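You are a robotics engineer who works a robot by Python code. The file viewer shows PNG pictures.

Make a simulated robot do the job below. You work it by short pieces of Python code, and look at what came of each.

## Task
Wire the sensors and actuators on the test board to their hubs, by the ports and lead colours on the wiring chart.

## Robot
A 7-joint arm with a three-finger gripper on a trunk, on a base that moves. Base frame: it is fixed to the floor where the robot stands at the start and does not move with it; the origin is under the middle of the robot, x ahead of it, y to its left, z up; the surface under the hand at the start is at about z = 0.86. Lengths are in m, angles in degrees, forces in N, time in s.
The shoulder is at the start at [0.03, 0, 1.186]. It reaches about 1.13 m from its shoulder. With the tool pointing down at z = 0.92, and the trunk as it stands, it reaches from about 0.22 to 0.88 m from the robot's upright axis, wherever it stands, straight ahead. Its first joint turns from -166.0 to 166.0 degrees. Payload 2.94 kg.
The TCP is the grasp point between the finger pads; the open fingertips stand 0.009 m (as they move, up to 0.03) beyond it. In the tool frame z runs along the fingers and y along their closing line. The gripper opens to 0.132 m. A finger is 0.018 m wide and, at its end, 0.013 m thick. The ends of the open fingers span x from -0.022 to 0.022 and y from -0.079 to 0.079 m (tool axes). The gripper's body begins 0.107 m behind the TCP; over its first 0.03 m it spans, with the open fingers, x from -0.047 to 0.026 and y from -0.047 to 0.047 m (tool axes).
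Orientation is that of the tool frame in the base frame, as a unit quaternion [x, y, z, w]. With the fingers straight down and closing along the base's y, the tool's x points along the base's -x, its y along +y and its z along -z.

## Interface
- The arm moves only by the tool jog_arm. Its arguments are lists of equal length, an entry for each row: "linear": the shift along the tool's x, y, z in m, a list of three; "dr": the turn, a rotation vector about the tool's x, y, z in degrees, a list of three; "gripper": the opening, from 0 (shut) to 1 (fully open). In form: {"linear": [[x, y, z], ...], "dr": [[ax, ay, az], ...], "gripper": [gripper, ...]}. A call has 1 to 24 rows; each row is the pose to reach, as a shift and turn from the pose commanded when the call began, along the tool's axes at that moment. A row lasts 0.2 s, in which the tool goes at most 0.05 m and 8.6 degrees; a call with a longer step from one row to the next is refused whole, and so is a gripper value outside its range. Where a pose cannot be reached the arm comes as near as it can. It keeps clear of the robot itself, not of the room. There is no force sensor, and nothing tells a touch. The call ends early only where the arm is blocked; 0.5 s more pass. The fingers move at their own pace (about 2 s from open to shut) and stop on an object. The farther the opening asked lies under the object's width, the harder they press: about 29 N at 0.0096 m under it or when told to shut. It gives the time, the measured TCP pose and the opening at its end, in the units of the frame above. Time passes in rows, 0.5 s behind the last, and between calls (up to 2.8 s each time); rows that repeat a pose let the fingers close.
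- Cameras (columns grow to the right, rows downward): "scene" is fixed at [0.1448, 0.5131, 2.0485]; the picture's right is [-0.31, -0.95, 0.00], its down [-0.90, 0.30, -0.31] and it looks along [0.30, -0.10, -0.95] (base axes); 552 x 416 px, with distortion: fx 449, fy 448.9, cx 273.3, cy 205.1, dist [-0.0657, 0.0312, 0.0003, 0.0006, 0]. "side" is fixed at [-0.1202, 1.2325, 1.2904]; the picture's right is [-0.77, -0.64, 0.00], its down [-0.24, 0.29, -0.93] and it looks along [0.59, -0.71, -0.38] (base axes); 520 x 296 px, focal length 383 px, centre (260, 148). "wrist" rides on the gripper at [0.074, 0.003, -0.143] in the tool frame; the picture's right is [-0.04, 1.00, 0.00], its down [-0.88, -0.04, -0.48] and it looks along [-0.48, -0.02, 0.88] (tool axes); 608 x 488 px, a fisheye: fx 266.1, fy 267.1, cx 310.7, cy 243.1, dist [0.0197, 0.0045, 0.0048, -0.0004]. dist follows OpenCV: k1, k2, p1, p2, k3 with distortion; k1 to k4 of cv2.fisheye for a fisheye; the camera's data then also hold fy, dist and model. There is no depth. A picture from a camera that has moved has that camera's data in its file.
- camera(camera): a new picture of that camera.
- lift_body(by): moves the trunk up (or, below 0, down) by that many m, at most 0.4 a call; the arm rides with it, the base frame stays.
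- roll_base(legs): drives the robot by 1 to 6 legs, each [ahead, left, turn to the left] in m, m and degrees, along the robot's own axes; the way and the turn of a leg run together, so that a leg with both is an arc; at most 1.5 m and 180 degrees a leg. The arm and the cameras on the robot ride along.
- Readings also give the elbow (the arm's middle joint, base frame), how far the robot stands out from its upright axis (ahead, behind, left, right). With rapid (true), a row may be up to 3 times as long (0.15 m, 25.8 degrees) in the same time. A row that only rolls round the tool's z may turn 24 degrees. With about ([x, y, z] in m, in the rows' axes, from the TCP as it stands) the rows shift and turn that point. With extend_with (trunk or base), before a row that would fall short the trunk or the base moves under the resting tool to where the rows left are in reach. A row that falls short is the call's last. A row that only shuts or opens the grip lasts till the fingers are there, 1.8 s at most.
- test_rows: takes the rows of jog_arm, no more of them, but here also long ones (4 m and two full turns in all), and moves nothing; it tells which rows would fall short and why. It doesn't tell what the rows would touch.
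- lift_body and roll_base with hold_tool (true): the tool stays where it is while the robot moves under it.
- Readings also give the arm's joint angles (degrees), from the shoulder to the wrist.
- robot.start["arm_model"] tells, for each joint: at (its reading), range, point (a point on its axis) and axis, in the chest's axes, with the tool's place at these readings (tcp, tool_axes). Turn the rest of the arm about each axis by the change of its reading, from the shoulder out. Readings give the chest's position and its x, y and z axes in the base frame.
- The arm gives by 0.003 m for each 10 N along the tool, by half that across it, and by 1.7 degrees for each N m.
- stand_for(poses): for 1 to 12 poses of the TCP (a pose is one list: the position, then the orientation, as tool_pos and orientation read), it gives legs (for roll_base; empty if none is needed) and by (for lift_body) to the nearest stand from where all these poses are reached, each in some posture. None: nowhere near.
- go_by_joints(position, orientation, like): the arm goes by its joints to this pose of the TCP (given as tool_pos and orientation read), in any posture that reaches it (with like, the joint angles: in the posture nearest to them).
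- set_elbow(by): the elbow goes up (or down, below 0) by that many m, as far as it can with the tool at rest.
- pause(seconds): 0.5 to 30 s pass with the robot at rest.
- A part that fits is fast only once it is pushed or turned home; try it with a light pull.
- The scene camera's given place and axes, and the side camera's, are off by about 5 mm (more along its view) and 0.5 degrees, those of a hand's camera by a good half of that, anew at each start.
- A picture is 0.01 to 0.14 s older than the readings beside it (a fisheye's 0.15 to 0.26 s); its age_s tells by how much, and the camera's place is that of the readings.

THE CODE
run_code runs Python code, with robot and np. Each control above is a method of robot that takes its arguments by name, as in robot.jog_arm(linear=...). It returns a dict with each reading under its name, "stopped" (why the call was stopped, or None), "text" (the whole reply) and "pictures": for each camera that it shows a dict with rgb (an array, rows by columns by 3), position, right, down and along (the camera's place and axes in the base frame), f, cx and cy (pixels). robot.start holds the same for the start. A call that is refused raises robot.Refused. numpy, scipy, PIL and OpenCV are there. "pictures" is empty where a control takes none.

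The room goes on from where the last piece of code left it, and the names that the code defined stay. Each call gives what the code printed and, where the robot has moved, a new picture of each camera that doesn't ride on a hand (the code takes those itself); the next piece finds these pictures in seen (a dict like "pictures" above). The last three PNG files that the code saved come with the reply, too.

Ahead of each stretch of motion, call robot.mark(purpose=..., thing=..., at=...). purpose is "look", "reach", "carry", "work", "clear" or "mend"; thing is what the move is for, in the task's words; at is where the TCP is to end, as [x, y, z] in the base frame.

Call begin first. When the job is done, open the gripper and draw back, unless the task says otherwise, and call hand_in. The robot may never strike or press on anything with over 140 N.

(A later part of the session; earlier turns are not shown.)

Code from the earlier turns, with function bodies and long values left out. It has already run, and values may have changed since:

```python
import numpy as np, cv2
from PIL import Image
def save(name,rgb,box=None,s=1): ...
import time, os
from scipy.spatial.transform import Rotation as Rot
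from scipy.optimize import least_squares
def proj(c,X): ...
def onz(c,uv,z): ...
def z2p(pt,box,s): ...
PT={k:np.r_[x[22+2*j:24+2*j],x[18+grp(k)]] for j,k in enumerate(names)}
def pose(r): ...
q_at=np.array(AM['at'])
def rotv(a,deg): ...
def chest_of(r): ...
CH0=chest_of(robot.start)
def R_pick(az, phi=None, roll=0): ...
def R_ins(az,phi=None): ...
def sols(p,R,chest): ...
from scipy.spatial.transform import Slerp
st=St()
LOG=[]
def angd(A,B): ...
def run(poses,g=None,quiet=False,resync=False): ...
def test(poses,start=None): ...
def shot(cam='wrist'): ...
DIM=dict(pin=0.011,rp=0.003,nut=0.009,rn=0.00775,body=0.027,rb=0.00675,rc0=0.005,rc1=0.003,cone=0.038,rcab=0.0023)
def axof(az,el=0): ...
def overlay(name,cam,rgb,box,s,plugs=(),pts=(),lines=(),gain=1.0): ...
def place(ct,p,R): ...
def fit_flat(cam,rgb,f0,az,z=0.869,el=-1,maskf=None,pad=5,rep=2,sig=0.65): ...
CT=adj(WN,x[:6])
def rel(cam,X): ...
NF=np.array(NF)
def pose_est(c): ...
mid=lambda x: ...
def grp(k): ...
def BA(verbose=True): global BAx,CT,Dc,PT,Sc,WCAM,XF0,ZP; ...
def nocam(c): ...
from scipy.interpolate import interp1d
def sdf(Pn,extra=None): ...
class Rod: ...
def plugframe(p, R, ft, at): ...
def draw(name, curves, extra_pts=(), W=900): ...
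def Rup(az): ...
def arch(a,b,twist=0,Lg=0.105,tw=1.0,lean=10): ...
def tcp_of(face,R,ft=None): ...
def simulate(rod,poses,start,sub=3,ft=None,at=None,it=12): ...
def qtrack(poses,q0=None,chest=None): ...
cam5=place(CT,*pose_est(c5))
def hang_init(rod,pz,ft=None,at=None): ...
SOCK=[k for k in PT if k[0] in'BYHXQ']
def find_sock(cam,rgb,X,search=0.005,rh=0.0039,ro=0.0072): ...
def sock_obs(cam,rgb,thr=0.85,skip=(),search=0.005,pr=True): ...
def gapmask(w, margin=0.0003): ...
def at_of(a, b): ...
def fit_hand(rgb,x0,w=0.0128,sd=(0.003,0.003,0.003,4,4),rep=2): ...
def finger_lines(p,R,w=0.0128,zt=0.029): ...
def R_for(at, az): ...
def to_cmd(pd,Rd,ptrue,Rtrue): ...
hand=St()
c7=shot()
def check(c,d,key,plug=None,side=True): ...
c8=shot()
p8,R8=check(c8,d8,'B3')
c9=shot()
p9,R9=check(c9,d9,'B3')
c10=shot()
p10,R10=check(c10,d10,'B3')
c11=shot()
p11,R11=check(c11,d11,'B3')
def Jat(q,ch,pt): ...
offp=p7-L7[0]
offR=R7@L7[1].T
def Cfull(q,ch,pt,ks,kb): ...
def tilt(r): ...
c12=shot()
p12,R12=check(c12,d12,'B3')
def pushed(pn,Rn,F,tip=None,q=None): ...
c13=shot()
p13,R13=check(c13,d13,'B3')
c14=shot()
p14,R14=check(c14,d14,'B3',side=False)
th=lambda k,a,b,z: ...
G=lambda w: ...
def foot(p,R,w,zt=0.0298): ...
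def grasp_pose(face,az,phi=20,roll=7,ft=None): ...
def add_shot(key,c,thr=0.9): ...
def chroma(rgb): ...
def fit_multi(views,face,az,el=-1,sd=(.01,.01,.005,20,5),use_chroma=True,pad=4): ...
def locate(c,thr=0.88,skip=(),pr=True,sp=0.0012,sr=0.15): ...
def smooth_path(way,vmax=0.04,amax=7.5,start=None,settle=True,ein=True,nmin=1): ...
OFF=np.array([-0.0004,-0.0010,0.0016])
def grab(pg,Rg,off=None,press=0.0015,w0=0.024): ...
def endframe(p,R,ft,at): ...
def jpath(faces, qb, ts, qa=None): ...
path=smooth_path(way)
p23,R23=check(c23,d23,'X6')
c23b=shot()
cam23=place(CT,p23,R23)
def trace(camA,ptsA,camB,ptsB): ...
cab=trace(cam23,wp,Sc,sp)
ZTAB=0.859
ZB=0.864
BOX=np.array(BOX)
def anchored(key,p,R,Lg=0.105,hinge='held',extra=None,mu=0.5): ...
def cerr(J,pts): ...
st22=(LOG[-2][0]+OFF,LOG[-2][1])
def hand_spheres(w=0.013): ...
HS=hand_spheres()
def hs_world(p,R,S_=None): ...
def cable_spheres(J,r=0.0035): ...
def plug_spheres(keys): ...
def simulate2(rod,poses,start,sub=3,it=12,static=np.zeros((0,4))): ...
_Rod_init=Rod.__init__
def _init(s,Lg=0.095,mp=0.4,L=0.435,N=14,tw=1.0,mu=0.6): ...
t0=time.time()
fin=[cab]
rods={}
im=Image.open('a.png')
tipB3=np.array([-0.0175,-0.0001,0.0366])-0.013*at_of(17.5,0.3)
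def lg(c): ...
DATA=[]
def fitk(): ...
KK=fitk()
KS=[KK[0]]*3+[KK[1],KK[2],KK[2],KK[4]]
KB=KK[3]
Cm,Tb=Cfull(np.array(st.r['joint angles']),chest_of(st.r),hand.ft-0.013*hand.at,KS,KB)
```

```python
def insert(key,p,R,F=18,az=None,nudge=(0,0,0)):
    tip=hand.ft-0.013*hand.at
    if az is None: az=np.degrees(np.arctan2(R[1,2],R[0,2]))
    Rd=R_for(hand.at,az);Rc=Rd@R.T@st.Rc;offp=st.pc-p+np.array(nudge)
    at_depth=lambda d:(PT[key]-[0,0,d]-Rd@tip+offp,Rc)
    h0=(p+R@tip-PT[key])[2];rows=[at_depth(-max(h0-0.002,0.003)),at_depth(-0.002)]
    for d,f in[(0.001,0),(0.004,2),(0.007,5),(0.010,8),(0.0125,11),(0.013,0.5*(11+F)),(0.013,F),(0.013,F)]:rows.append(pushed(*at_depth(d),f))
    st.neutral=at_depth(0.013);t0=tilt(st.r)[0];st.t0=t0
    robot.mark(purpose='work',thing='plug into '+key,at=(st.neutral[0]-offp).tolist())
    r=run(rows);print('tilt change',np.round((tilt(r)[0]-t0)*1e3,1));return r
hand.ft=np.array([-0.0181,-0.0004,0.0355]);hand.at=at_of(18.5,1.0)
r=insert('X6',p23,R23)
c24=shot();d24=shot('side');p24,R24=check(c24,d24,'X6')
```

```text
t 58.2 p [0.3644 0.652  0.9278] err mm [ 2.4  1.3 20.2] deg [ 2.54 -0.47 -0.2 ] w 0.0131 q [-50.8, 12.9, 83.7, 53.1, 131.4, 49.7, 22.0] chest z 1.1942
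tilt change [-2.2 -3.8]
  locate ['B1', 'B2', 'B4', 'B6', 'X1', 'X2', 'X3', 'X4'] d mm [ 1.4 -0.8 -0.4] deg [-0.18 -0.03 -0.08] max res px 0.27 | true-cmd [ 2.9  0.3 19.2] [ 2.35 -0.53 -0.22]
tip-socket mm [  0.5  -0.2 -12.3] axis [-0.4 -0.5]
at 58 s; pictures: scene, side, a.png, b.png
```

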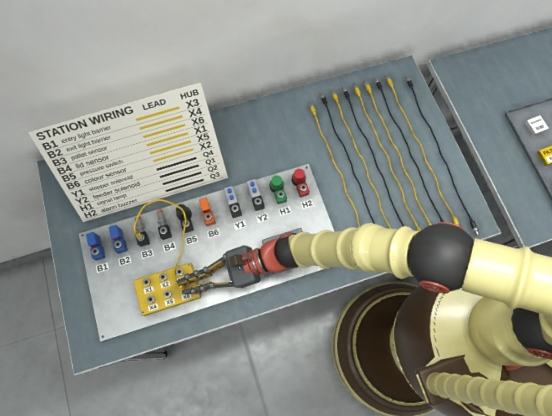

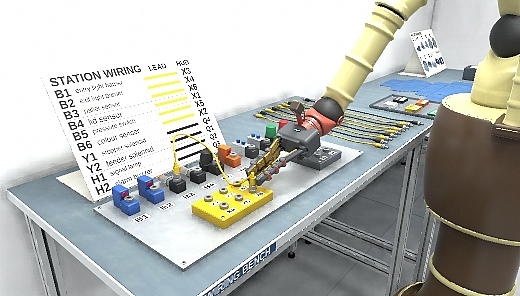

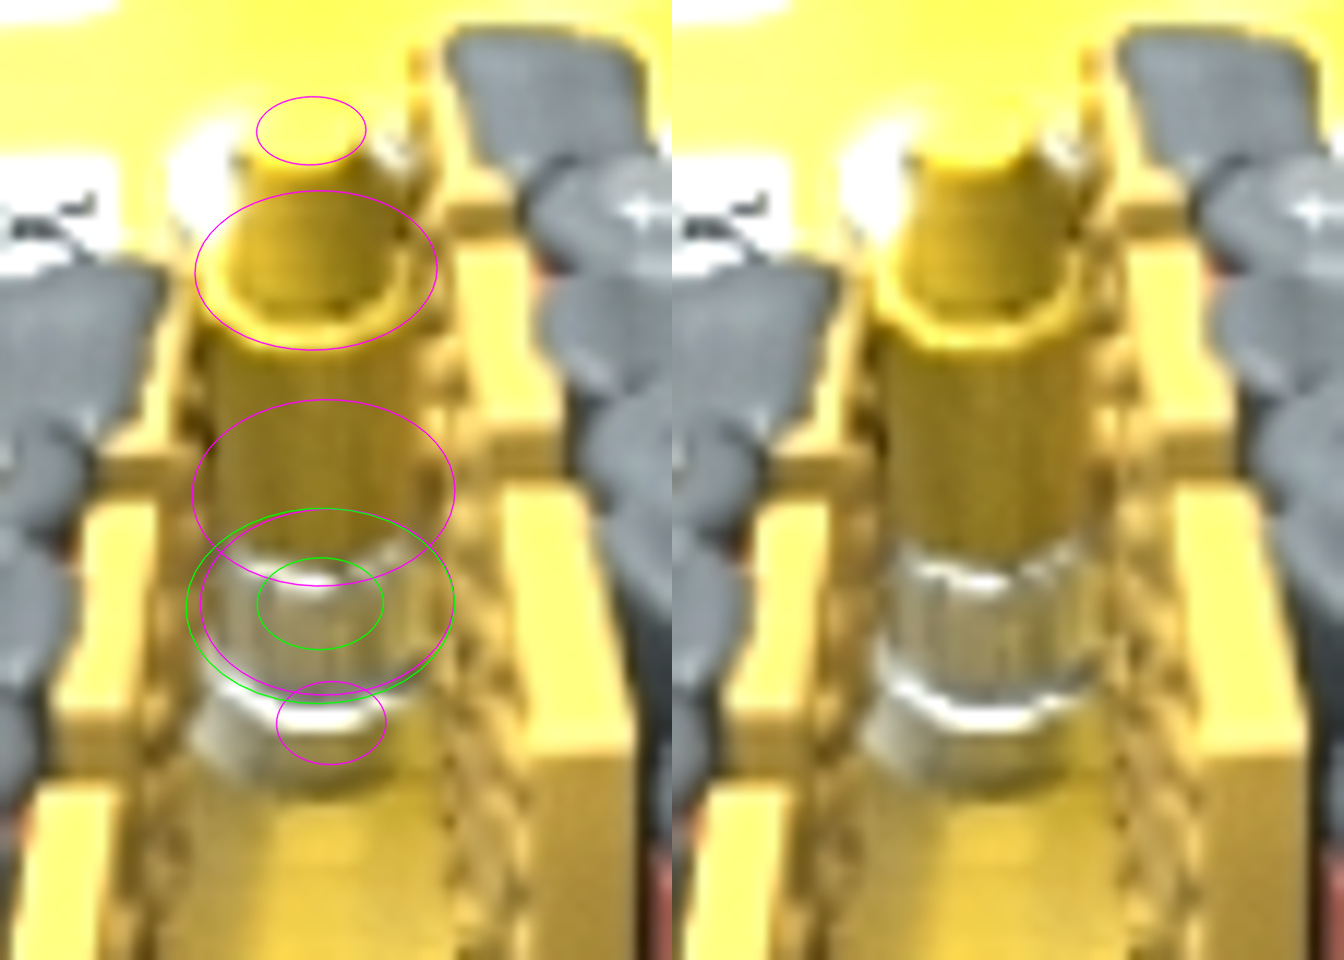

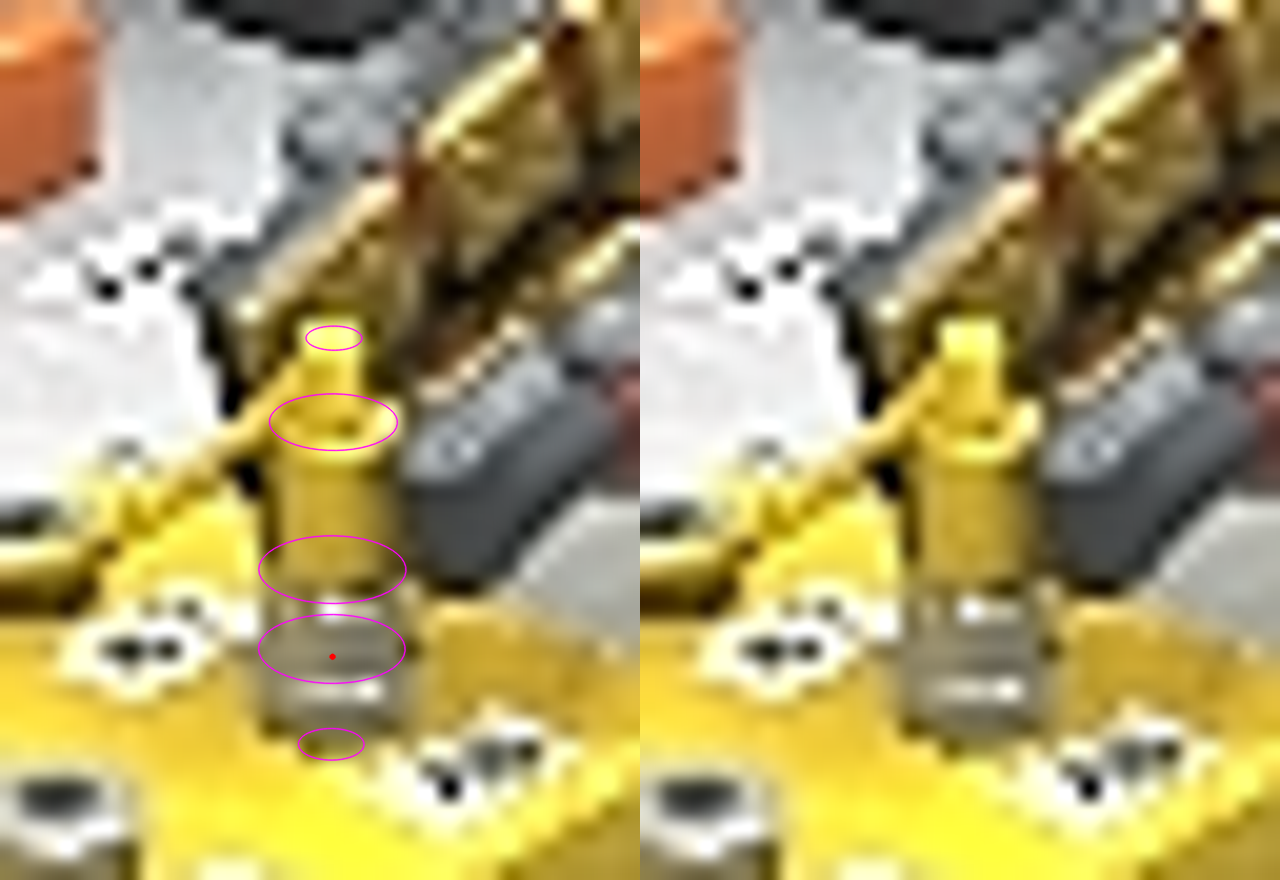

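```python
def pull(key,p,R):
    tip=hand.ft-0.013*hand.at;d=-(p+R@tip-PT[key])[2]
    st.neutral=(st.neutral[0]+[0,0,float(np.clip(0.013-d,-0.001,0.002))],st.neutral[1])
    r=run([pushed(*st.neutral,F) for F in(7,0,-4,-4)]);print('tilt change',np.round((tilt(r)[0]-st.t0)*1e3,1));return r
pull('X6',p24,R24)
c25=shot();p25,R25=check(c25,None,'X6',side=False)
print(robot.stand_for(poses=[list(p)+list(Rot.from_matrix(R).as_quat()) for p,R in[tcp_of(PT['B1'],R_ins(0)),tcp_of(PT['X4'],R_ins(0)),tcp_of(PT['Q4'],R_ins(90)),tcp_of(PT['H2'],R_ins(30)),tcp_of([0.284,0.174,0.87],R_pick(0)),tcp_of([0.28,-0.118,0.87],R_pick(0))]])['text'])
```

```text
t 59.1 p [0.3644 0.6524 0.9281] err mm [ 0.3 -3.6  0.8] deg [-0.48  0.18 -0.15] w 0.0131 q [-50.8, 11.7, 83.6, 54.2, 130.9, 49.2, 22.4] chest z 1.193
tilt change [ 0.3 -0.3]
  locate ['B1', 'B2', 'B4', 'B6', 'X1', 'X2', 'X3', 'X4'] d mm [ 0.7 -1.1 -0.2] deg [ 0.07 -0.   -0.07] max res px 0.3 | true-cmd [ 1.  -4.7 -0.4] [-0.42  0.16 -0.2 ]
tip-socket mm [  0.4  -0.3 -12.5] axis [-0.1 -0.1]
legs: [[0.0, 0.3, 0.0]]
by: 0.0
at 59 s; pictures: scene, side, a.png
```

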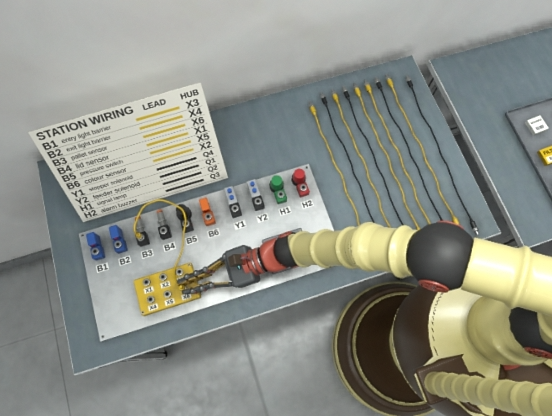

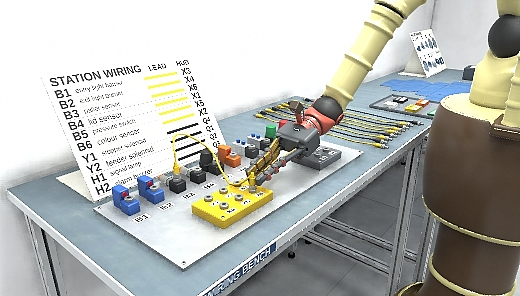

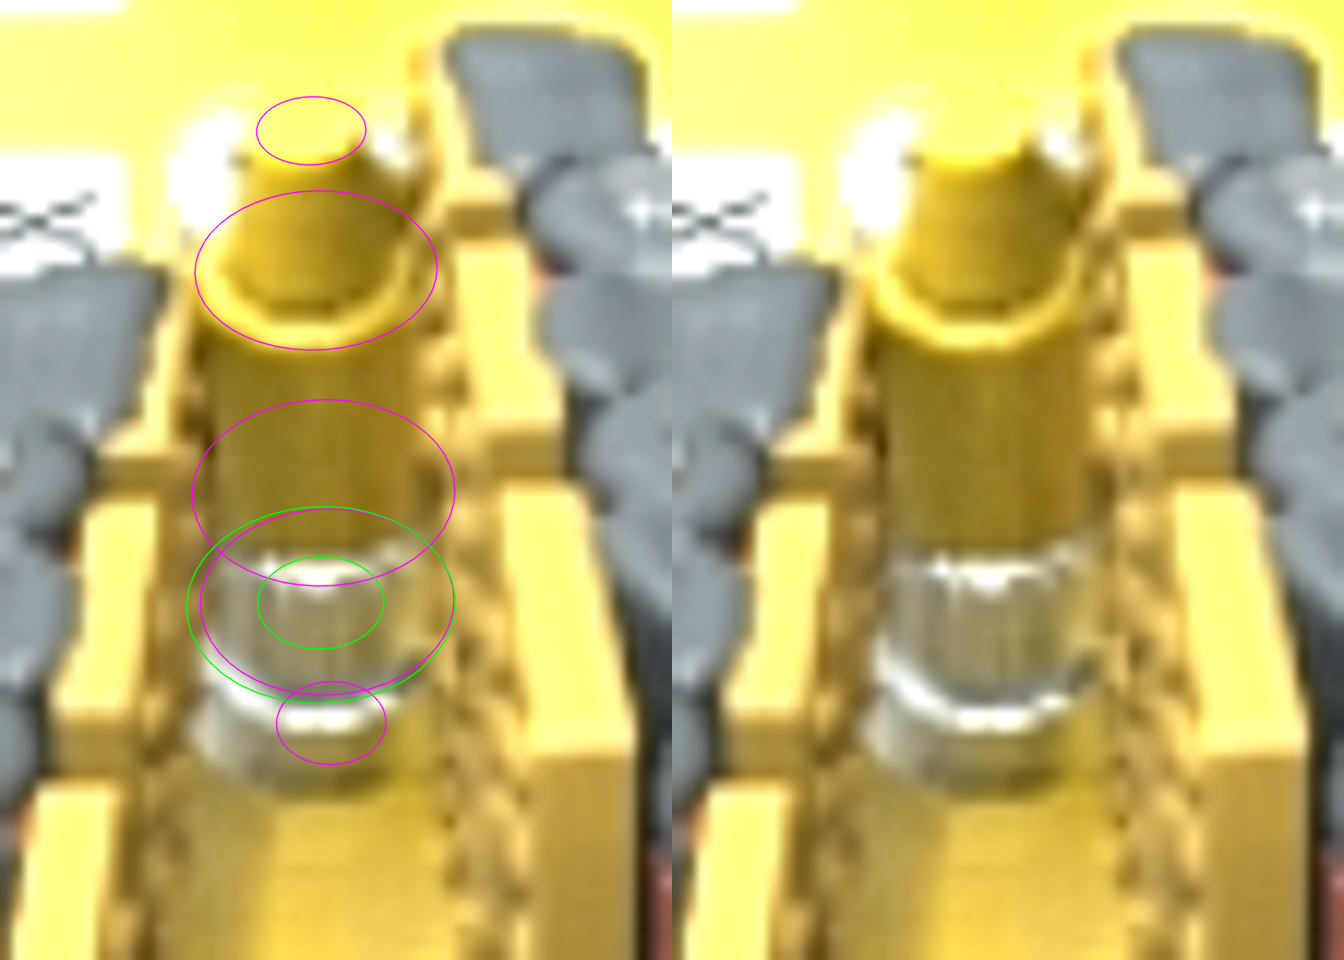

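```python
for pt in[(1043,585),(1005,815),(1180,568)]:print(onz(cam5,z2p(pt,(0,0),2),0.03)[0])
for pt in[(135,695),(250,455),(280,435)]:print(onz(cam23,z2p(pt,(0,0),2),0.03)[0])
for base_,dz in [((-0.15,0.35),0),((-0.15,0.35),-0.08),((-0.08,0.35),-0.08)]:
    ch_=(CH0[0]+np.r_[base_,dz],CH0[1]);print('BASE',base_,dz)
    tests=[('near1',*grasp_pose(np.array([0.284,0.174,0.866]),2)),('near9',*grasp_pose(np.array([0.28,-0.118,0.866]),-4)),('lane',*grasp_pose(np.array([0.48,0.3,0.872]),90))]
    for k,az in [('B1',0),('B2',-15),('B4',42),('B5',35),('B6',35),('X1',90),('X3',90),('X4',0),('X5',0),('Y1',30),('H2',30),('Q1',90),('Q4',90),('Q3',20)]:tests.append((k+'/%d'%az,*tcp_of(PT[k],R_ins(az,18))))
    for n,p_,R_ in tests: print(n,[np.round(s_).astype(int).tolist() for s_ in sols(np.array(p_),R_,ch_)])
```

```text
[-0.9902  0.8826  0.03  ]
[-1.1102  1.9194  0.03  ]
[-1.9137  0.8902  0.03  ]
[-0.9836  0.8818  0.03  ]
[-0.9724  1.8203  0.03  ]
[-0.875   1.9153  0.03  ]
BASE (-0.15, 0.35) 0
near1 [[15, -4, 87, 50, -13, 65, 172], [15, 43, -4, 115, 163, -45, -1]]
near9 [[40, 44, 18, 75, -20, 57, 158], [40, 57, -9, 91, 159, -56, -21]]
lane [[-7, 29, 26, 93, -39, 34, 131], [-7, 47, -10, 114, 138, -32, -45]]
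B1/0 [[-55, 38, 54, 51, 73, -55, 142], [-55, 39, 51, 53, -108, 55, -37]]
B2/-15 [[-55, 42, 49, 51, 86, -64, 140], [-55, 45, 41, 58, -95, 64, -38]]
B4/42 [[-19, 1, 94, 54, 148, 45, 16], [-19, 15, 70, 75, -27, -53, -170]]
B5/35 [[-16, -3, 95, 61, 155, 47, 12], [-16, -2, 95, 61, -25, -47, -168]]
B6/35 [[-8, -4, 95, 63, 145, 50, 15], [-8, 13, 68, 84, -31, -59, -172]]
X1/90 [[-14, 29, 54, 72, 95, 68, 26], [-14, 24, 65, 62, -86, -67, -150]]
X3/90 [[-5, 30, 52, 76, 88, 71, 24], [-5, 23, 65, 65, -94, -72, -152]]
X4/0 [[-64, 10, 79, 68, 73, -63, 157], [-64, 12, 75, 71, -107, 64, -22]]
X5/0 [[-62, -3, 94, 64, 72, -62, 155], [-62, 3, 84, 72, -110, 63, -21]]
Y1/30 [[0, -6, 95, 67, 143, 52, 15], [0, 10, 71, 85, -33, -60, -172]]
H2/30 [[25, 5, 85, 66, 115, 60, 23], [25, 2, 89, 63, -66, -59, -155]]
Q1/90 [[22, 39, 38, 79, 63, 82, 22], [22, 34, 49, 71, -117, -83, -155]]
Q4/90 [[28, 37, 39, 83, 58, 83, 19], [28, 32, 49, 75, -122, -84, -159]]
Q3/20 [[8, -21, 95, 101, 152, 68, 2], [8, 21, 54, 123, -26, -88, 172]]
BASE (-0.15, 0.35) -0.08
near1 [[15, -2, 65, 70, -13, 65, 172]]
near9 [[40, 38, 15, 77, -19, 63, 156], [40, 50, -9, 91, 160, -62, -24]]
lane [[-7, 23, 22, 95, -33, 40, 124], [-7, 40, -11, 114, 145, -38, -54]]
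B1/0 [[-55, 32, 47, 61, 75, -54, 139], [-55, 32, 46, 61, -106, 54, -41]]
B2/-15 [[-55, 35, 43, 61, 87, -63, 136], [-55, 38, 37, 65, -93, 64, -42]]
B4/42 [[-19, -12, 95, 59, 144, 39, 22], [-19, 11, 57, 89, -28, -51, -168]]
B5/35 [[-16, -16, 95, 66, 151, 40, 17], [-16, -10, 85, 74, -27, -43, -166]]
B6/35 [[-8, -18, 95, 69, 140, 43, 22], [-8, 15, 45, 104, -31, -58, -172]]
X1/90 [[-14, 23, 48, 80, 93, 67, 31], [-14, 18, 56, 74, -88, -67, -147]]
X3/90 [[-5, 23, 46, 85, 86, 72, 29], [-5, 18, 54, 79, -95, -72, -149]]
X4/0 [[-64, 4, 69, 81, 75, -62, 153], [-64, 5, 66, 83, -106, 63, -26]]
X5/0 [[-62, -4, 76, 83, 72, -62, 154], [-62, -3, 73, 84, -109, 62, -25]]
Y1/30 [[0, -20, 95, 73, 138, 45, 22], [0, 13, 46, 106, -33, -60, -172]]
H2/30 [[25, -1, 74, 79, 113, 58, 27], [25, 0, 72, 81, -66, -59, -154]]
Q1/90 [[22, 32, 34, 85, 62, 84, 27], [22, 28, 42, 80, -118, -85, -152]]
Q4/90 [[28, 29, 35, 89, 57, 86, 23], [28, 26, 42, 84, -123, -86, -156]]
Q3/20 [[8, -47, 95, 110, 147, 53, 12], [8, -47, 95, 110, -33, -53, -168], [8, 28, 22, 147, -26, -87, 172]]
BASE (-0.08, 0.35) -0.08
near1 [[17, -9, 62, 86, -15, 59, 172], [17, 29, -3, 126, 163, -47, -4]]
near9 [[44, 31, 19, 86, -21, 58, 155], [44, 45, -8, 101, 158, -56, -25]]
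lane [[-8, 14, 26, 105, -37, 36, 130], [-8, 33, -10, 125, 140, -34, -47]]
B1/0 [[-61, 27, 51, 66, 77, -58, 142], [-61, 28, 48, 68, -103, 58, -37]]
B2/-15 [[-60, 30, 45, 67, 90, -67, 141], [-60, 33, 40, 72, -91, 67, -38]]
B4/42 [[-22, -21, 95, 74, 152, 42, 15], [-22, -20, 94, 75, -28, -43, -165]]
B5/35 [[-19, -25, 95, 81, 157, 44, 12], [-19, -25, 95, 81, -23, -44, -168]]
B6/35 [[-9, -27, 95, 84, 145, 47, 17], [-9, -6, 69, 100, -30, -57, -171]]
X1/90 [[-16, 12, 57, 86, 97, 67, 26], [-16, 6, 67, 79, -84, -67, -151]]
X3/90 [[-6, 13, 54, 91, 88, 71, 23], [-6, 6, 64, 84, -93, -71, -153]]
X4/0 [[-72, -1, 73, 82, 82, -66, 153], [-72, 4, 64, 89, -99, 67, -24]]
X5/0 [[-70, -6, 74, 89, 79, -66, 157], [-70, -4, 71, 91, -102, 66, -22]]
Y1/30 [[0, -30, 95, 87, 142, 49, 18], [0, -5, 66, 105, -33, -60, -172]]
H2/30 [[30, -11, 80, 87, 111, 61, 24], [30, -9, 77, 89, -69, -62, -157]]
Q1/90 [[25, 24, 39, 94, 60, 83, 21], [25, 18, 50, 86, -120, -84, -157]]
Q4/90 [[32, 23, 39, 97, 54, 84, 18], [32, 22, 41, 96, -126, -84, -162]]
Q3/20 [[11, -61, 95, 125, 143, 54, 14], [11, -61, 95, 125, -37, -54, -166]]
at 59 s; pictures: none, as the robot has not moved
```

```python
def release_rows(back=0.045,rise=0.014,w=0.024):
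    pn,Rn=st.neutral;b=-Rn[:,2]*[1,1,0];b/=np.linalg.norm(b)
    return [(pn,Rn),(pn,Rn)],[0,G(w)],(pn+b*back+[0,0,rise],Rn)
pre_,gs,w1=release_rows()
way=[w1,(np.array([0.38,0.52,1.02]),R_ins(85,45)),(np.array([0.39,0.38,1.04]),R_pick(70,-10))]
path=smooth_path(way,start=st.neutral,settle=False);print(len(path),test(path))
robot.mark(purpose='clear',thing='yellow lead in X6',at=way[-1][0].tolist())
r=run(pre_+path,g=gs+[G(0.024)]*len(path))
s26=shot('scene');save('a.png',s26['rgb'],(110,185,230,325),8)
```

```text
11 every row is in reach
t 62.7 p [0.3903 0.3768 1.0446] err mm [ 0.3 -3.2  4.6] deg [ 0.33  0.17 -0.33] w 0.0235 q [-43.8, 11.7, 12.6, 115.7, 9.2, 31.0, 146.5] chest z 1.1933
at 63 s; pictures: scene, side, a.png
```

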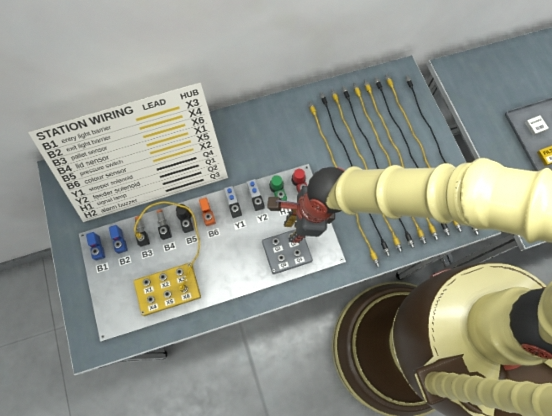

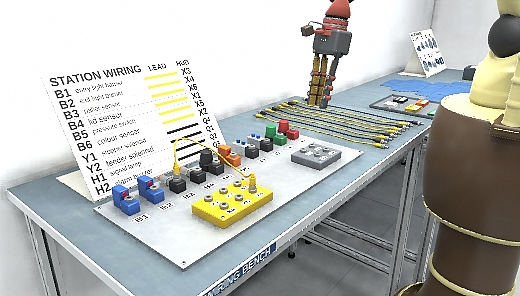

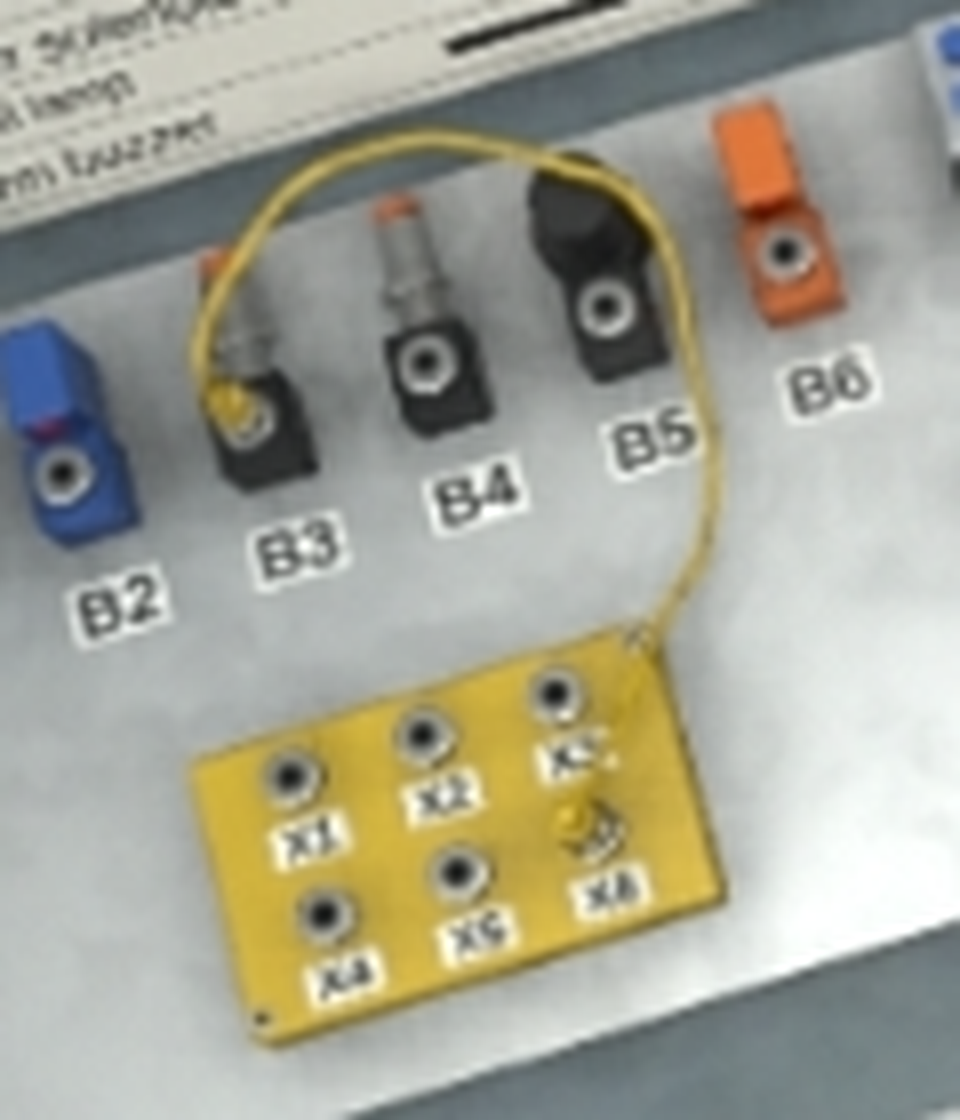

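```python
robot.mark(purpose='reach',thing='second yellow lead, first plug',at=[0.312,0.175,0.893])
r=robot.roll_base(legs=[[-0.12,0.48,0]],hold_tool=True);print(r['text'])
st.r=r;p,R=pose(r);print(p-st.pc,angd(R,st.Rc))
c27=shot();p27,R27=locate(c27,sp=.003,sr=.4)
```

```text
clock: 73.2
tool_pos: [0.3919, 0.3806, 1.0431]
orientation: [0.817, 0.569, 0.072, -0.053]
width: 0.0235
joint angles: [18.0, 11.1, 16.4, 111.9, 15.8, 41.4, 80.3]
elbow: [0.0844, 0.4275, 1.5977]
trunk travel left (down, up): [-0.262, 0.278]
robot x, y, heading: [-0.1197, 0.4824, 0.1]
stands out: [0.56, 0.288, 0.273, 0.272]
chest position: [-0.1152, 0.4831, 1.197]
chest axes: [[1.0, 0.0013, -0.004], [-0.0013, 1.0, 0.0002], [0.004, -0.0002, 1.0]]
[0.0019 0.0006 0.0031] 0.45763653975193885
  locate ['B6', 'H1', 'H2', 'Q1', 'Q3', 'Y1', 'Y2'] d mm [1.6 2.1 0.9] deg [ 0.07 -0.27  0.04] max res px 0.45 | true-cmd [2.8 2.  4.8] [ 0.42 -0.09 -0.15]
at 73 s; pictures: scene, side
```

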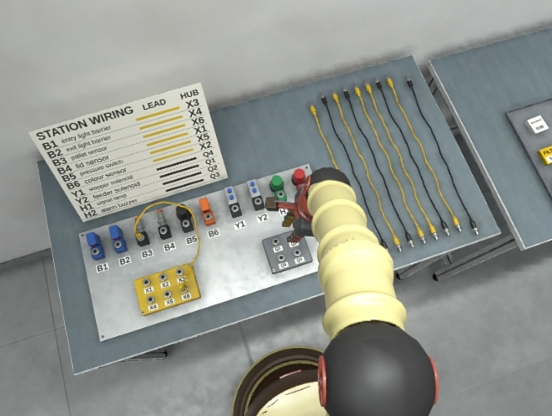

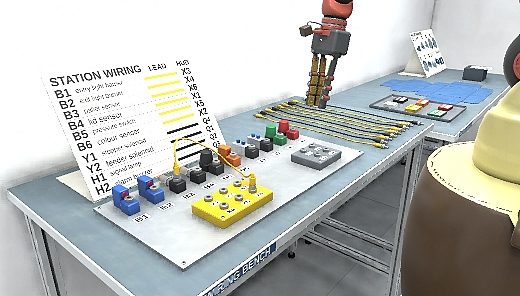

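```python
st.pc=(p27+p)/2-[0,0,0.0005];st.Rc=Rot.from_matrix([R27,R,st.Rc]).mean().as_matrix();OFF=np.zeros(3)
def sync(a=0.5):
    p,R=pose(st.r);st.pc=st.pc+a*(p-st.pc);st.Rc=Rot.from_rotvec(a*Rot.from_matrix(R@st.Rc.T).as_rotvec()).as_matrix()@st.Rc
ZFT=0.8654;ZFB=0.8725
def near_face(i): return np.r_[(PT['pn%d'%i]-0.015*axof(NF[i,0,2]))[:2],ZFT],NF[i,0,2]
def pregrasp(face,az,h=0.04):
    pg,Rg=grasp_pose(face,az);return pg+[0,0,h]-0.002*Rg[:,0]-Rg[:,2]*[1,1,0]*0.01,Rg
f1,a1=near_face(1);pre=pregrasp(f1,a1)
path=smooth_path([(np.array([0.33,0.23,0.99]),R_pick(20,14)),pre]);print(len(path),test(path))
r=run(path);sync()
c=shot();p,R=locate(c);cam=place(CT,p,R)
def see_plug(c,p,R,face,az,z,chroma_=True,name='a.png',el=-2.5,w=0.024):
    cam=place(CT,p,R);xm,e=fit_multi([(cam,c['rgb'])],np.r_[face[:2],z],az,el,sd=(.01,.01,1e-5,20,1e-2),use_chroma=chroma_)
    pg,Rg=grasp_pose(xm[:3],xm[3]);print('plug',xm,'rms',round(e,1),'moved',np.round((xm[:3]-face)*1e3,1))
    u=proj(cam,xm[:3]+0.015*axof(xm[3]))[0].astype(int)
    overlay(name,cam,c['rgb'],(u[0]-60,u[1]-55,u[0]+60,u[1]+55),8,[(xm[:3],axof(*xm[3:]))],lines=foot(pg,Rg,w));return xm
xm=see_plug(c,p,R,f1,a1,ZFT)
overlay('b.png',CT,c['rgb'],(0,0,608,488),1.5);
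```

```text
13 every row is in reach
t 76.9 p [0.3091 0.1822 0.9314] err mm [-0.6  1.4 -2.7] deg [ 0.31  0.11 -0.07] w 0.0235 q [29.0, 27.9, 20.2, 99.9, -21.3, 48.0, 166.4] chest z 1.1979
  locate ['Q4'] d mm [4.4 1.1 0.2] deg [ 0.02 -0.02 -0.1 ] max res px 0.04 | true-cmd [ 1.9  1.1 -0.1] [ 0.25  0.06 -0.1 ]
plug [ 0.2794  0.1771  0.8654  0.9943 -2.4998] rms 6.1 moved [ 0.   2.3 -0. ]
at 77 s; pictures: scene, side, a.png, b.png
```

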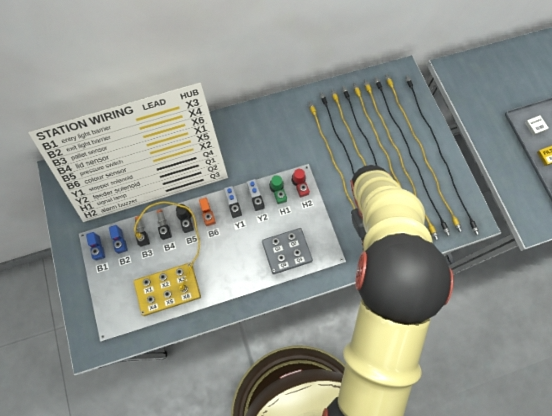

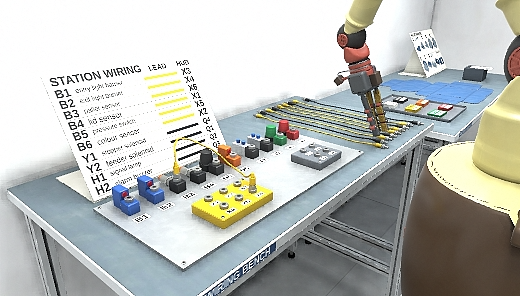

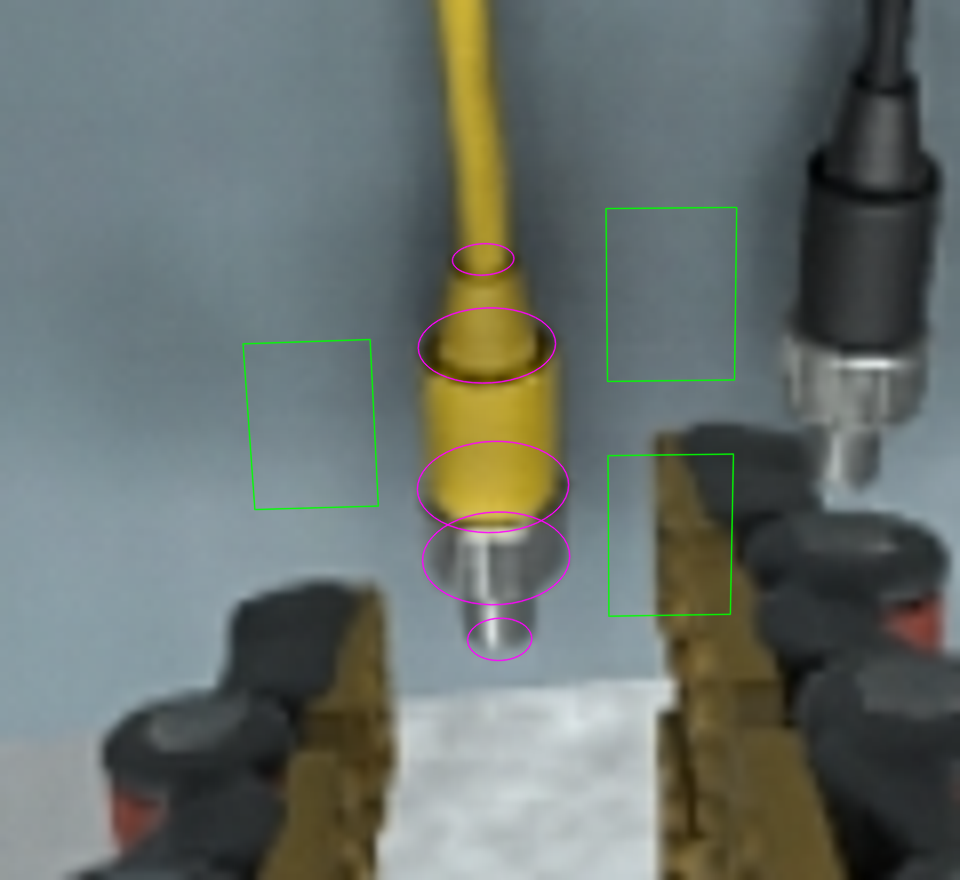

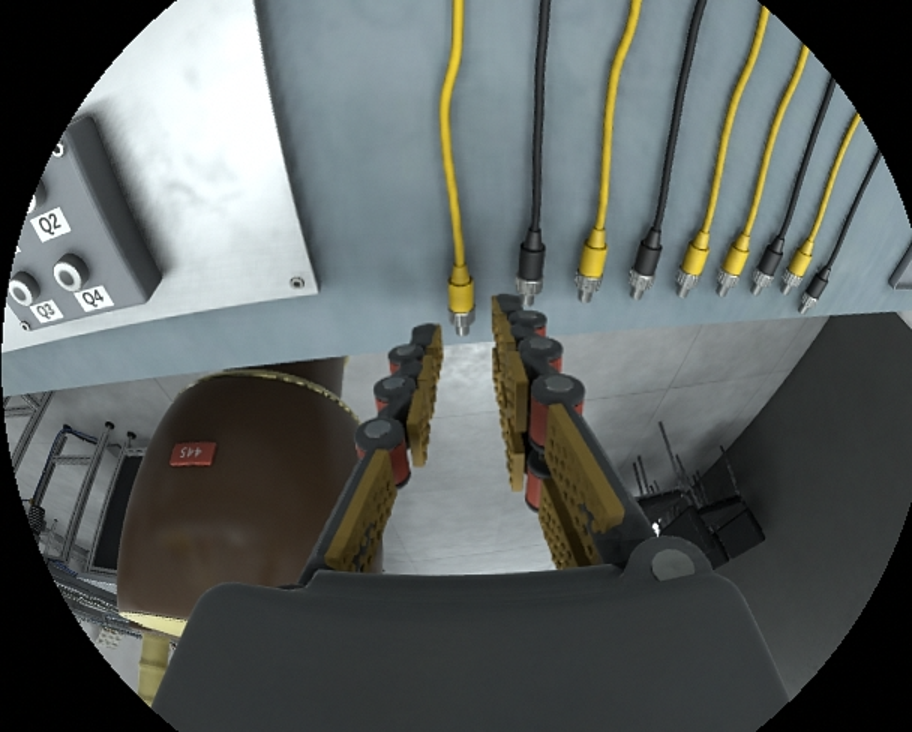

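```python
LEFT=[1,2,3,4,5,6,7,8,9]
def locate_near(c,keys=None):
    pe,Re=pose_est(c);pe=pe+np.array([.001,.001,0])+0.002*Re[:,0];cam=place(CT,pe,Re);X=[];U=[];S_=[]
    for i in (LEFT if keys is None else keys):
        f,a=near_face(i);uv=proj(cam,f+0.015*axof(a))[0]
        if np.hypot(uv[0]-310,uv[1]-243)>285 or uv[1]>380:continue
        u0=proj(cam,f-0.013*axof(a))[0]
        if u0[1]>190 and 235<u0[0]<390 and abs(u0[0]-305)>15:continue
        x_,e=fit_flat(cam,c['rgb'],f,a,z=ZFT,el=-2.5,pad=3)
        if np.linalg.norm(x_[:2]-f[:2])>0.006:continue
        X.append(PT['pn%d'%i]);U.append(proj(cam,np.r_[x_[:2],ZFT]+0.015*axof(x_[2],-2.5))[0]);S_.append(0.6)
    for k,uv in sock_obs(cam,c['rgb'],0.88,pr=False).items():X.append(PT[k]);U.append(uv);S_.append(0.25)
    if not X:return pe,Re
    X,U,S_=map(np.array,(X,U,S_))
    def f(d):return np.r_[((proj(place(CT,pe+d[:3],Rot.from_rotvec(d[3:]).as_matrix()@Re),X)-U)/S_[:,None]).ravel(),d[:3]/0.0013,np.degrees(d[3:])/0.15]
    s=least_squares(f,np.zeros(6),x_scale=1e-3,loss='soft_l1',f_scale=2);d=s.x;p,R=pe+d[:3],Rot.from_rotvec(d[3:]).as_matrix()@Re
    print('  near: n',len(X),'d mm',np.round(d[:3]*1e3,1),np.round(np.degrees(d[3:]),2),'res',np.round(s.fun[:-6],1),'true-cmd',np.round((p-st.pc)*1e3,1));return p,R
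p,R=locate_near(c);xm=see_plug(c,p,R,f1,a1,ZFT)
FT0=np.array([-0.0172,0,0.0364])
def take(xm,p,R,press=0.0015,w0=0.024):
    pg,Rg=grasp_pose(xm[:3],xm[3]);t0=tilt(st.r)[0]
    r=grab(pg,Rg@R.T@st.Rc,off=p-st.pc,press=press,w0=w0);print('tilt',np.round((tilt(r)[0]-t0)*1e3,1))
    c=shot();x,e=fit_hand(c['rgb'],np.r_[-0.0176,0,0.036,18,0],w=r['width'],sd=(0.002,0.002,0.0007,1,3));print('in hand',x,round(e,1))
    hand.ft=x[:3];hand.at=at_of(*x[3:])
    a=overlay(None,CT,c['rgb'],(285,195,341,275),12,[(hand.ft,hand.at)],gain=1.4);b=overlay(None,CT,c['rgb'],(285,195,341,275),12,gain=1.4);Image.fromarray(np.hstack([a,b])).save('a.png');return c
c=take(xm,p,R)
```

```text
near: n 9 d mm [ 1.7 -1.1  1.4] [ 0.11 -0.04 -0.15] res [ 1.5 -0.9  1.4 -0.4 -0.5  1.7 -0.6 -0.4  0.  -0.2 -2.   0.8  0.1 -0.3  0.6  0.1 -0.5  0. ] true-cmd [ 2.2 -0.1  0.4]
plug [ 0.2792  0.176   0.8654  0.9603 -2.5001] rms 6.0 moved [-0.1  1.2 -0. ]
t 79.4 p [0.3041 0.1801 0.8931] err mm [-1.5  0.1  1.5] deg [-0.15  0.06 -0.02] w 0.0132 q [29.3, 30.8, 22.4, 98.8, -23.4, 44.3, 170.2] chest z 1.1979
tilt [-0.1 -0.3]
in hand [-0.017   0.0003  0.0366 19.674  -1.4418] 17.6
at 79 s; pictures: scene, side, a.png
```

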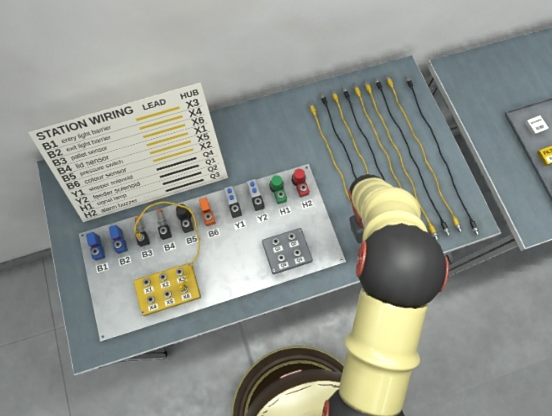

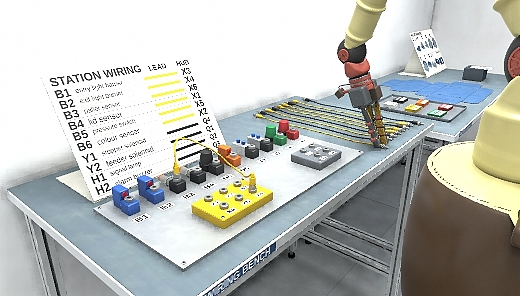

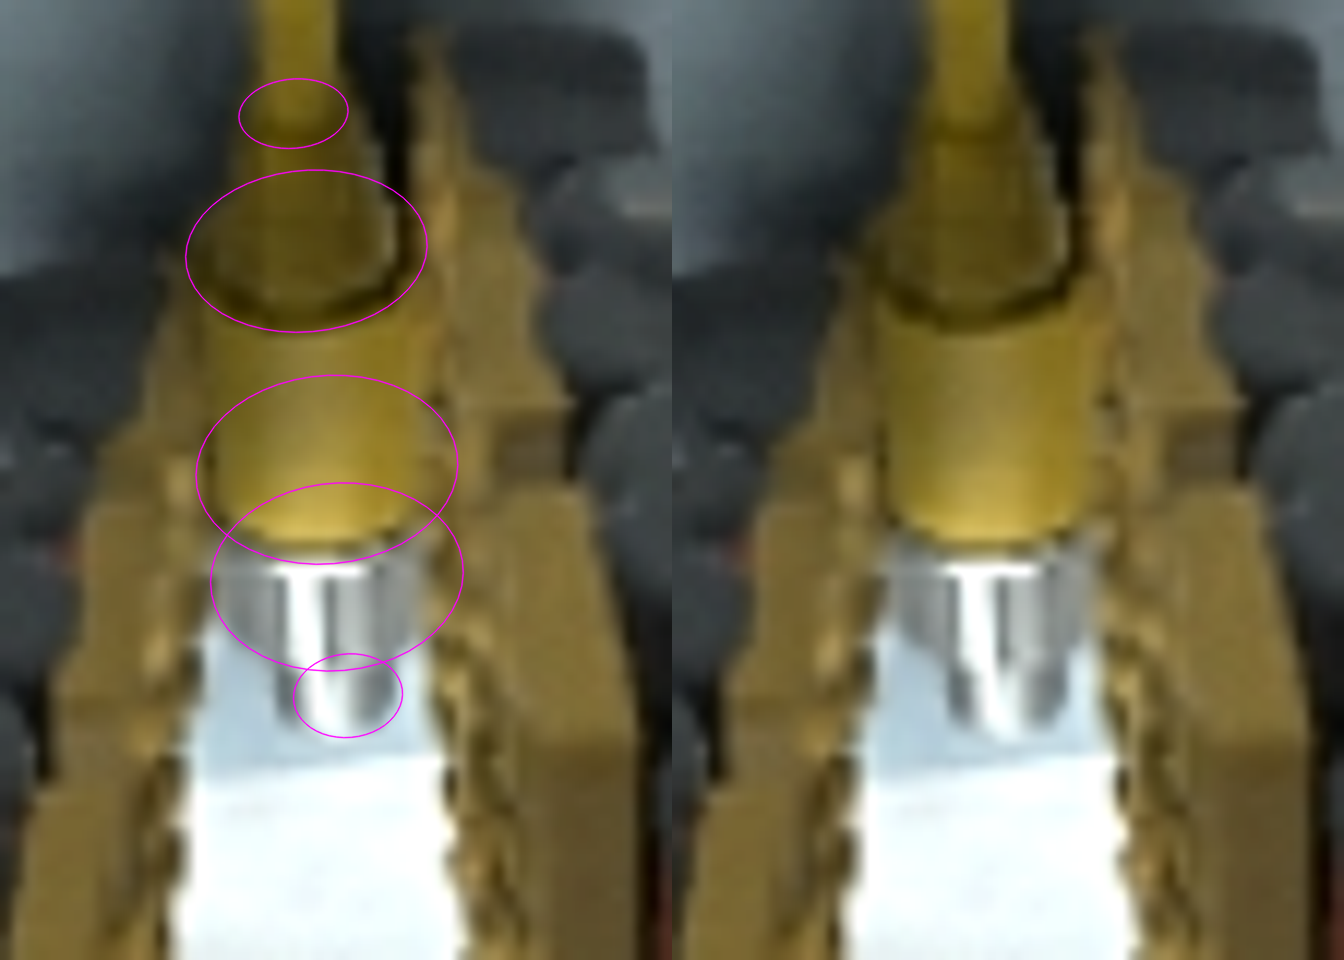

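```python
hand.ft=np.array([-0.0172,-0.0002,0.0362]);hand.at=at_of(18.5,0)
def lying_rod(i,Lg=0.095,mp=0.4):
    rod=Rod(Lg=Lg,mp=mp);rod.K[0]*=1e-3;p_,R_=plugframe(st.pc,st.Rc,hand.ft,hand.at);far=PT['pf%d'%i]
    rod.init(p_,R_,np.array([p_,p_+[0.03,0,-0.002],far+[-0.03,0,-0.001],far+[0.1,0,0.001]]));rod.solve(10);return rod
def simulate1(rod,poses,start,it=10,static=np.zeros((0,4)),step=0.008):
    out=[];prev=start
    for p,R in poses:
        sl=Slerp([0,1],Rot.from_matrix([prev[1],R]));n=max(2,int(np.linalg.norm(p-prev[0])/step))
        for t in np.arange(1,n+1)/n:
            pp,RR=prev[0]*(1-t)+p*t,sl(t).as_matrix();a,b=plugframe(pp,RR,hand.ft,hand.at)
            # keep the lead where it is while the held end moves
            rod.p0,rod.R0=a,b;rod.extra=np.r_[hs_world(pp,RR,HS[:30]),hs_world(pp,RR,HS[33:99:1]),static];rod.solve(it)
        prev=(p,R);out.append(rod.J.copy())
    return out
def T(face,R): return tcp_of(face,R,hand.ft)
tg=PT['B4'];AZ=42
way=[(st.pc+[0.003,0,0.04],st.Rc),T([0.40,0.20,1.18],R_pick(12,-15)),T([0.44,0.25,1.325],R_ins(25,52)),T([0.445,0.33,1.32],R_ins(30,42)),T([0.445,0.52,1.19],R_ins(40,28)),T([0.49,0.655,1.02],R_for(hand.at,AZ)),T(tg+[0,0,0.019],R_for(hand.at,AZ))]
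path=smooth_path(way);print(len(path),test(path));print(np.round(qtrack(path)[::4]))
t0=time.time()
rod=lying_rod(1);out=simulate1(rod,path,(st.pc,st.Rc));print(out[-1][-2:],time.time()-t0)
draw('a.png',out[::-1][::4][::-1],W=1100)
```

```text
32 every row is in reach
[[ 29.  30.  21.  99. -22.  46. 169.   0.]
 [ 31.  16.  15. 103.  -7.  48. 149.   0.]
 [ 34.   8.   9. 101.  12.  53. 128.   0.]
 [ 39.   1.   5.  99.  37.  62. 103.   0.]
 [ 33.  -9.  12. 115.  62.  55.  79.   0.]
 [ 22. -11.  24. 124.  89.  50.  50.   0.]
 [  8.  -2.  42. 118. 120.  55.  20.   0.]
 [ -2.  16.  52. 102. 137.  64.   7.   0.]]
[[0.4499 0.3743 0.8696]
 [0.4482 0.3244 0.8721]] 11.079442977905273
at 79 s; pictures: scene, side, a.png
```

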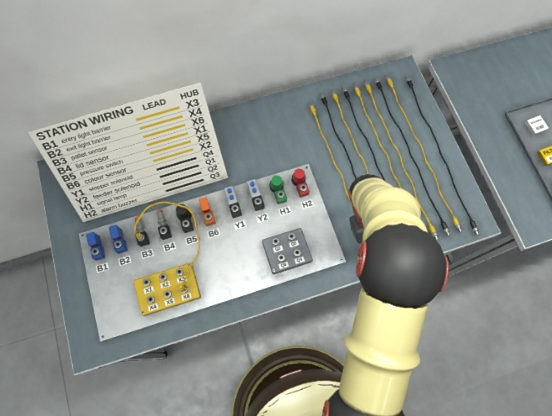

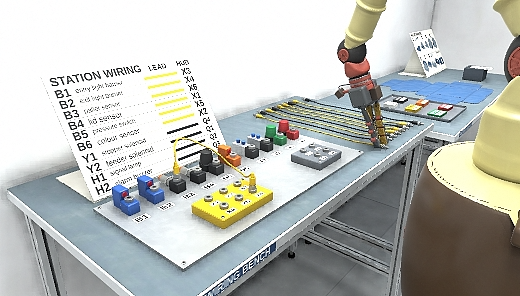

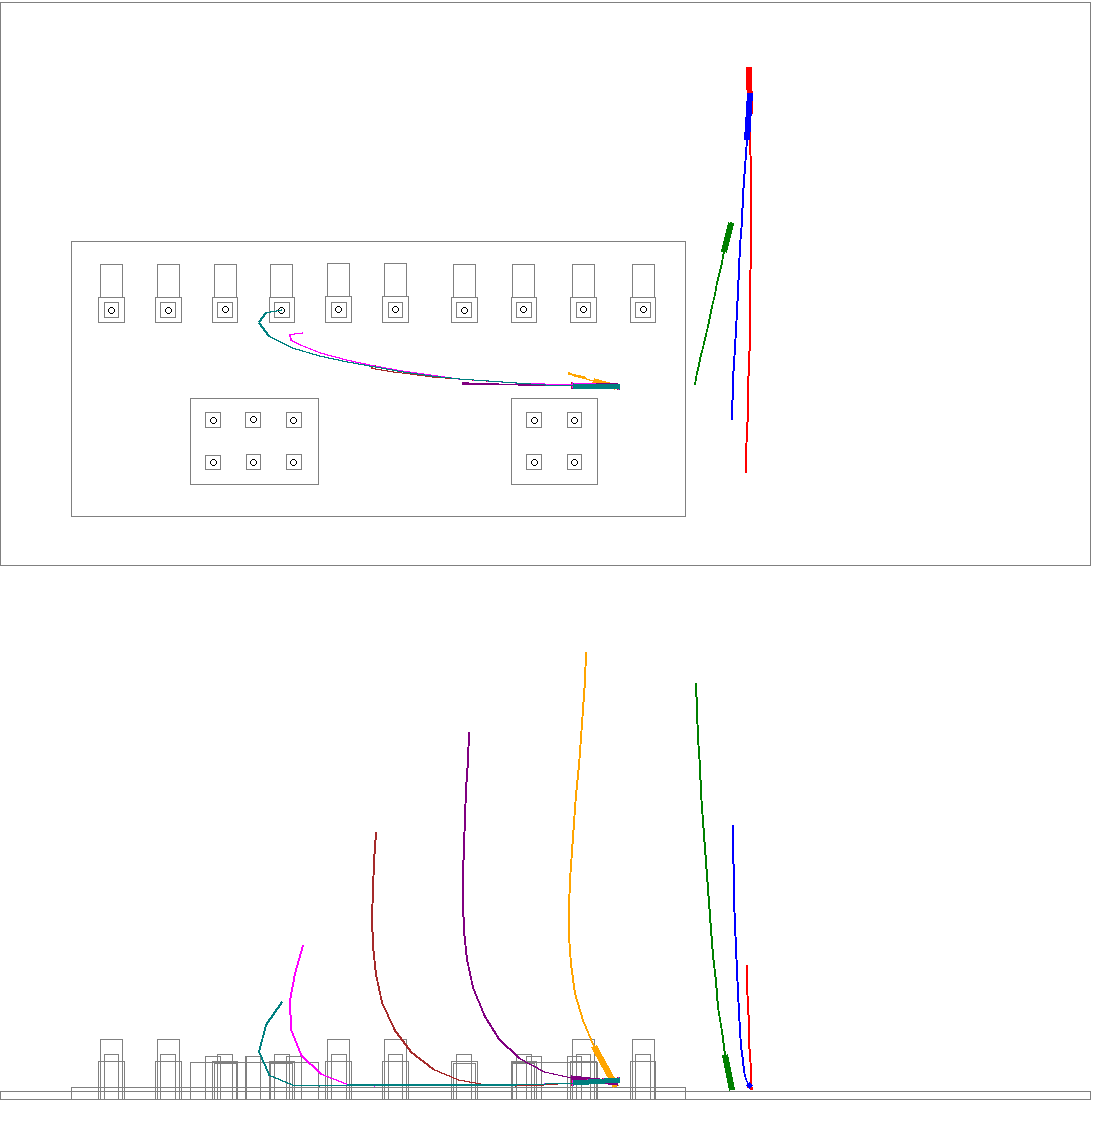

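```python
def Tc(cone,R): return (np.array(cone,float)-R@(hand.ft+DIM['cone']*hand.at),R)
way=[(st.pc+[0.003,0,0.04],st.Rc),Tc([0.44,0.19,1.22],R_pick(12,-15)),Tc([0.455,0.225,1.335],R_ins(22,58)),Tc([0.465,0.262,1.365],R_ins(27,48))]
path=smooth_path(way[:2],settle=False)+smooth_path(way[2:],vmax=0.022,start=way[1],ein=False)
print(len(path),test(path))
robot.mark(purpose='carry',thing='yellow lead to B4',at=T(tg,R_ins(AZ))[0].tolist())
r=run(path);sync();LEFT.remove(1)
d=shot('side');s=shot('scene');c=shot()
save('a.png',d['rgb'],(240,60,380,180),7);overlay('b.png',CT,c['rgb'],(150,100,450,400),3);
```

```text
20 every row is in reach
t 83.7 p [0.4391 0.2502 1.3713] err mm [0.7 2.  0.5] deg [-0.05  0.16  0.13] w 0.0132 q [41.0, 0.1, 7.5, 97.0, 43.4, 64.5, 96.3] chest z 1.1961
at 84 s; pictures: scene, side, a.png, b.png
```

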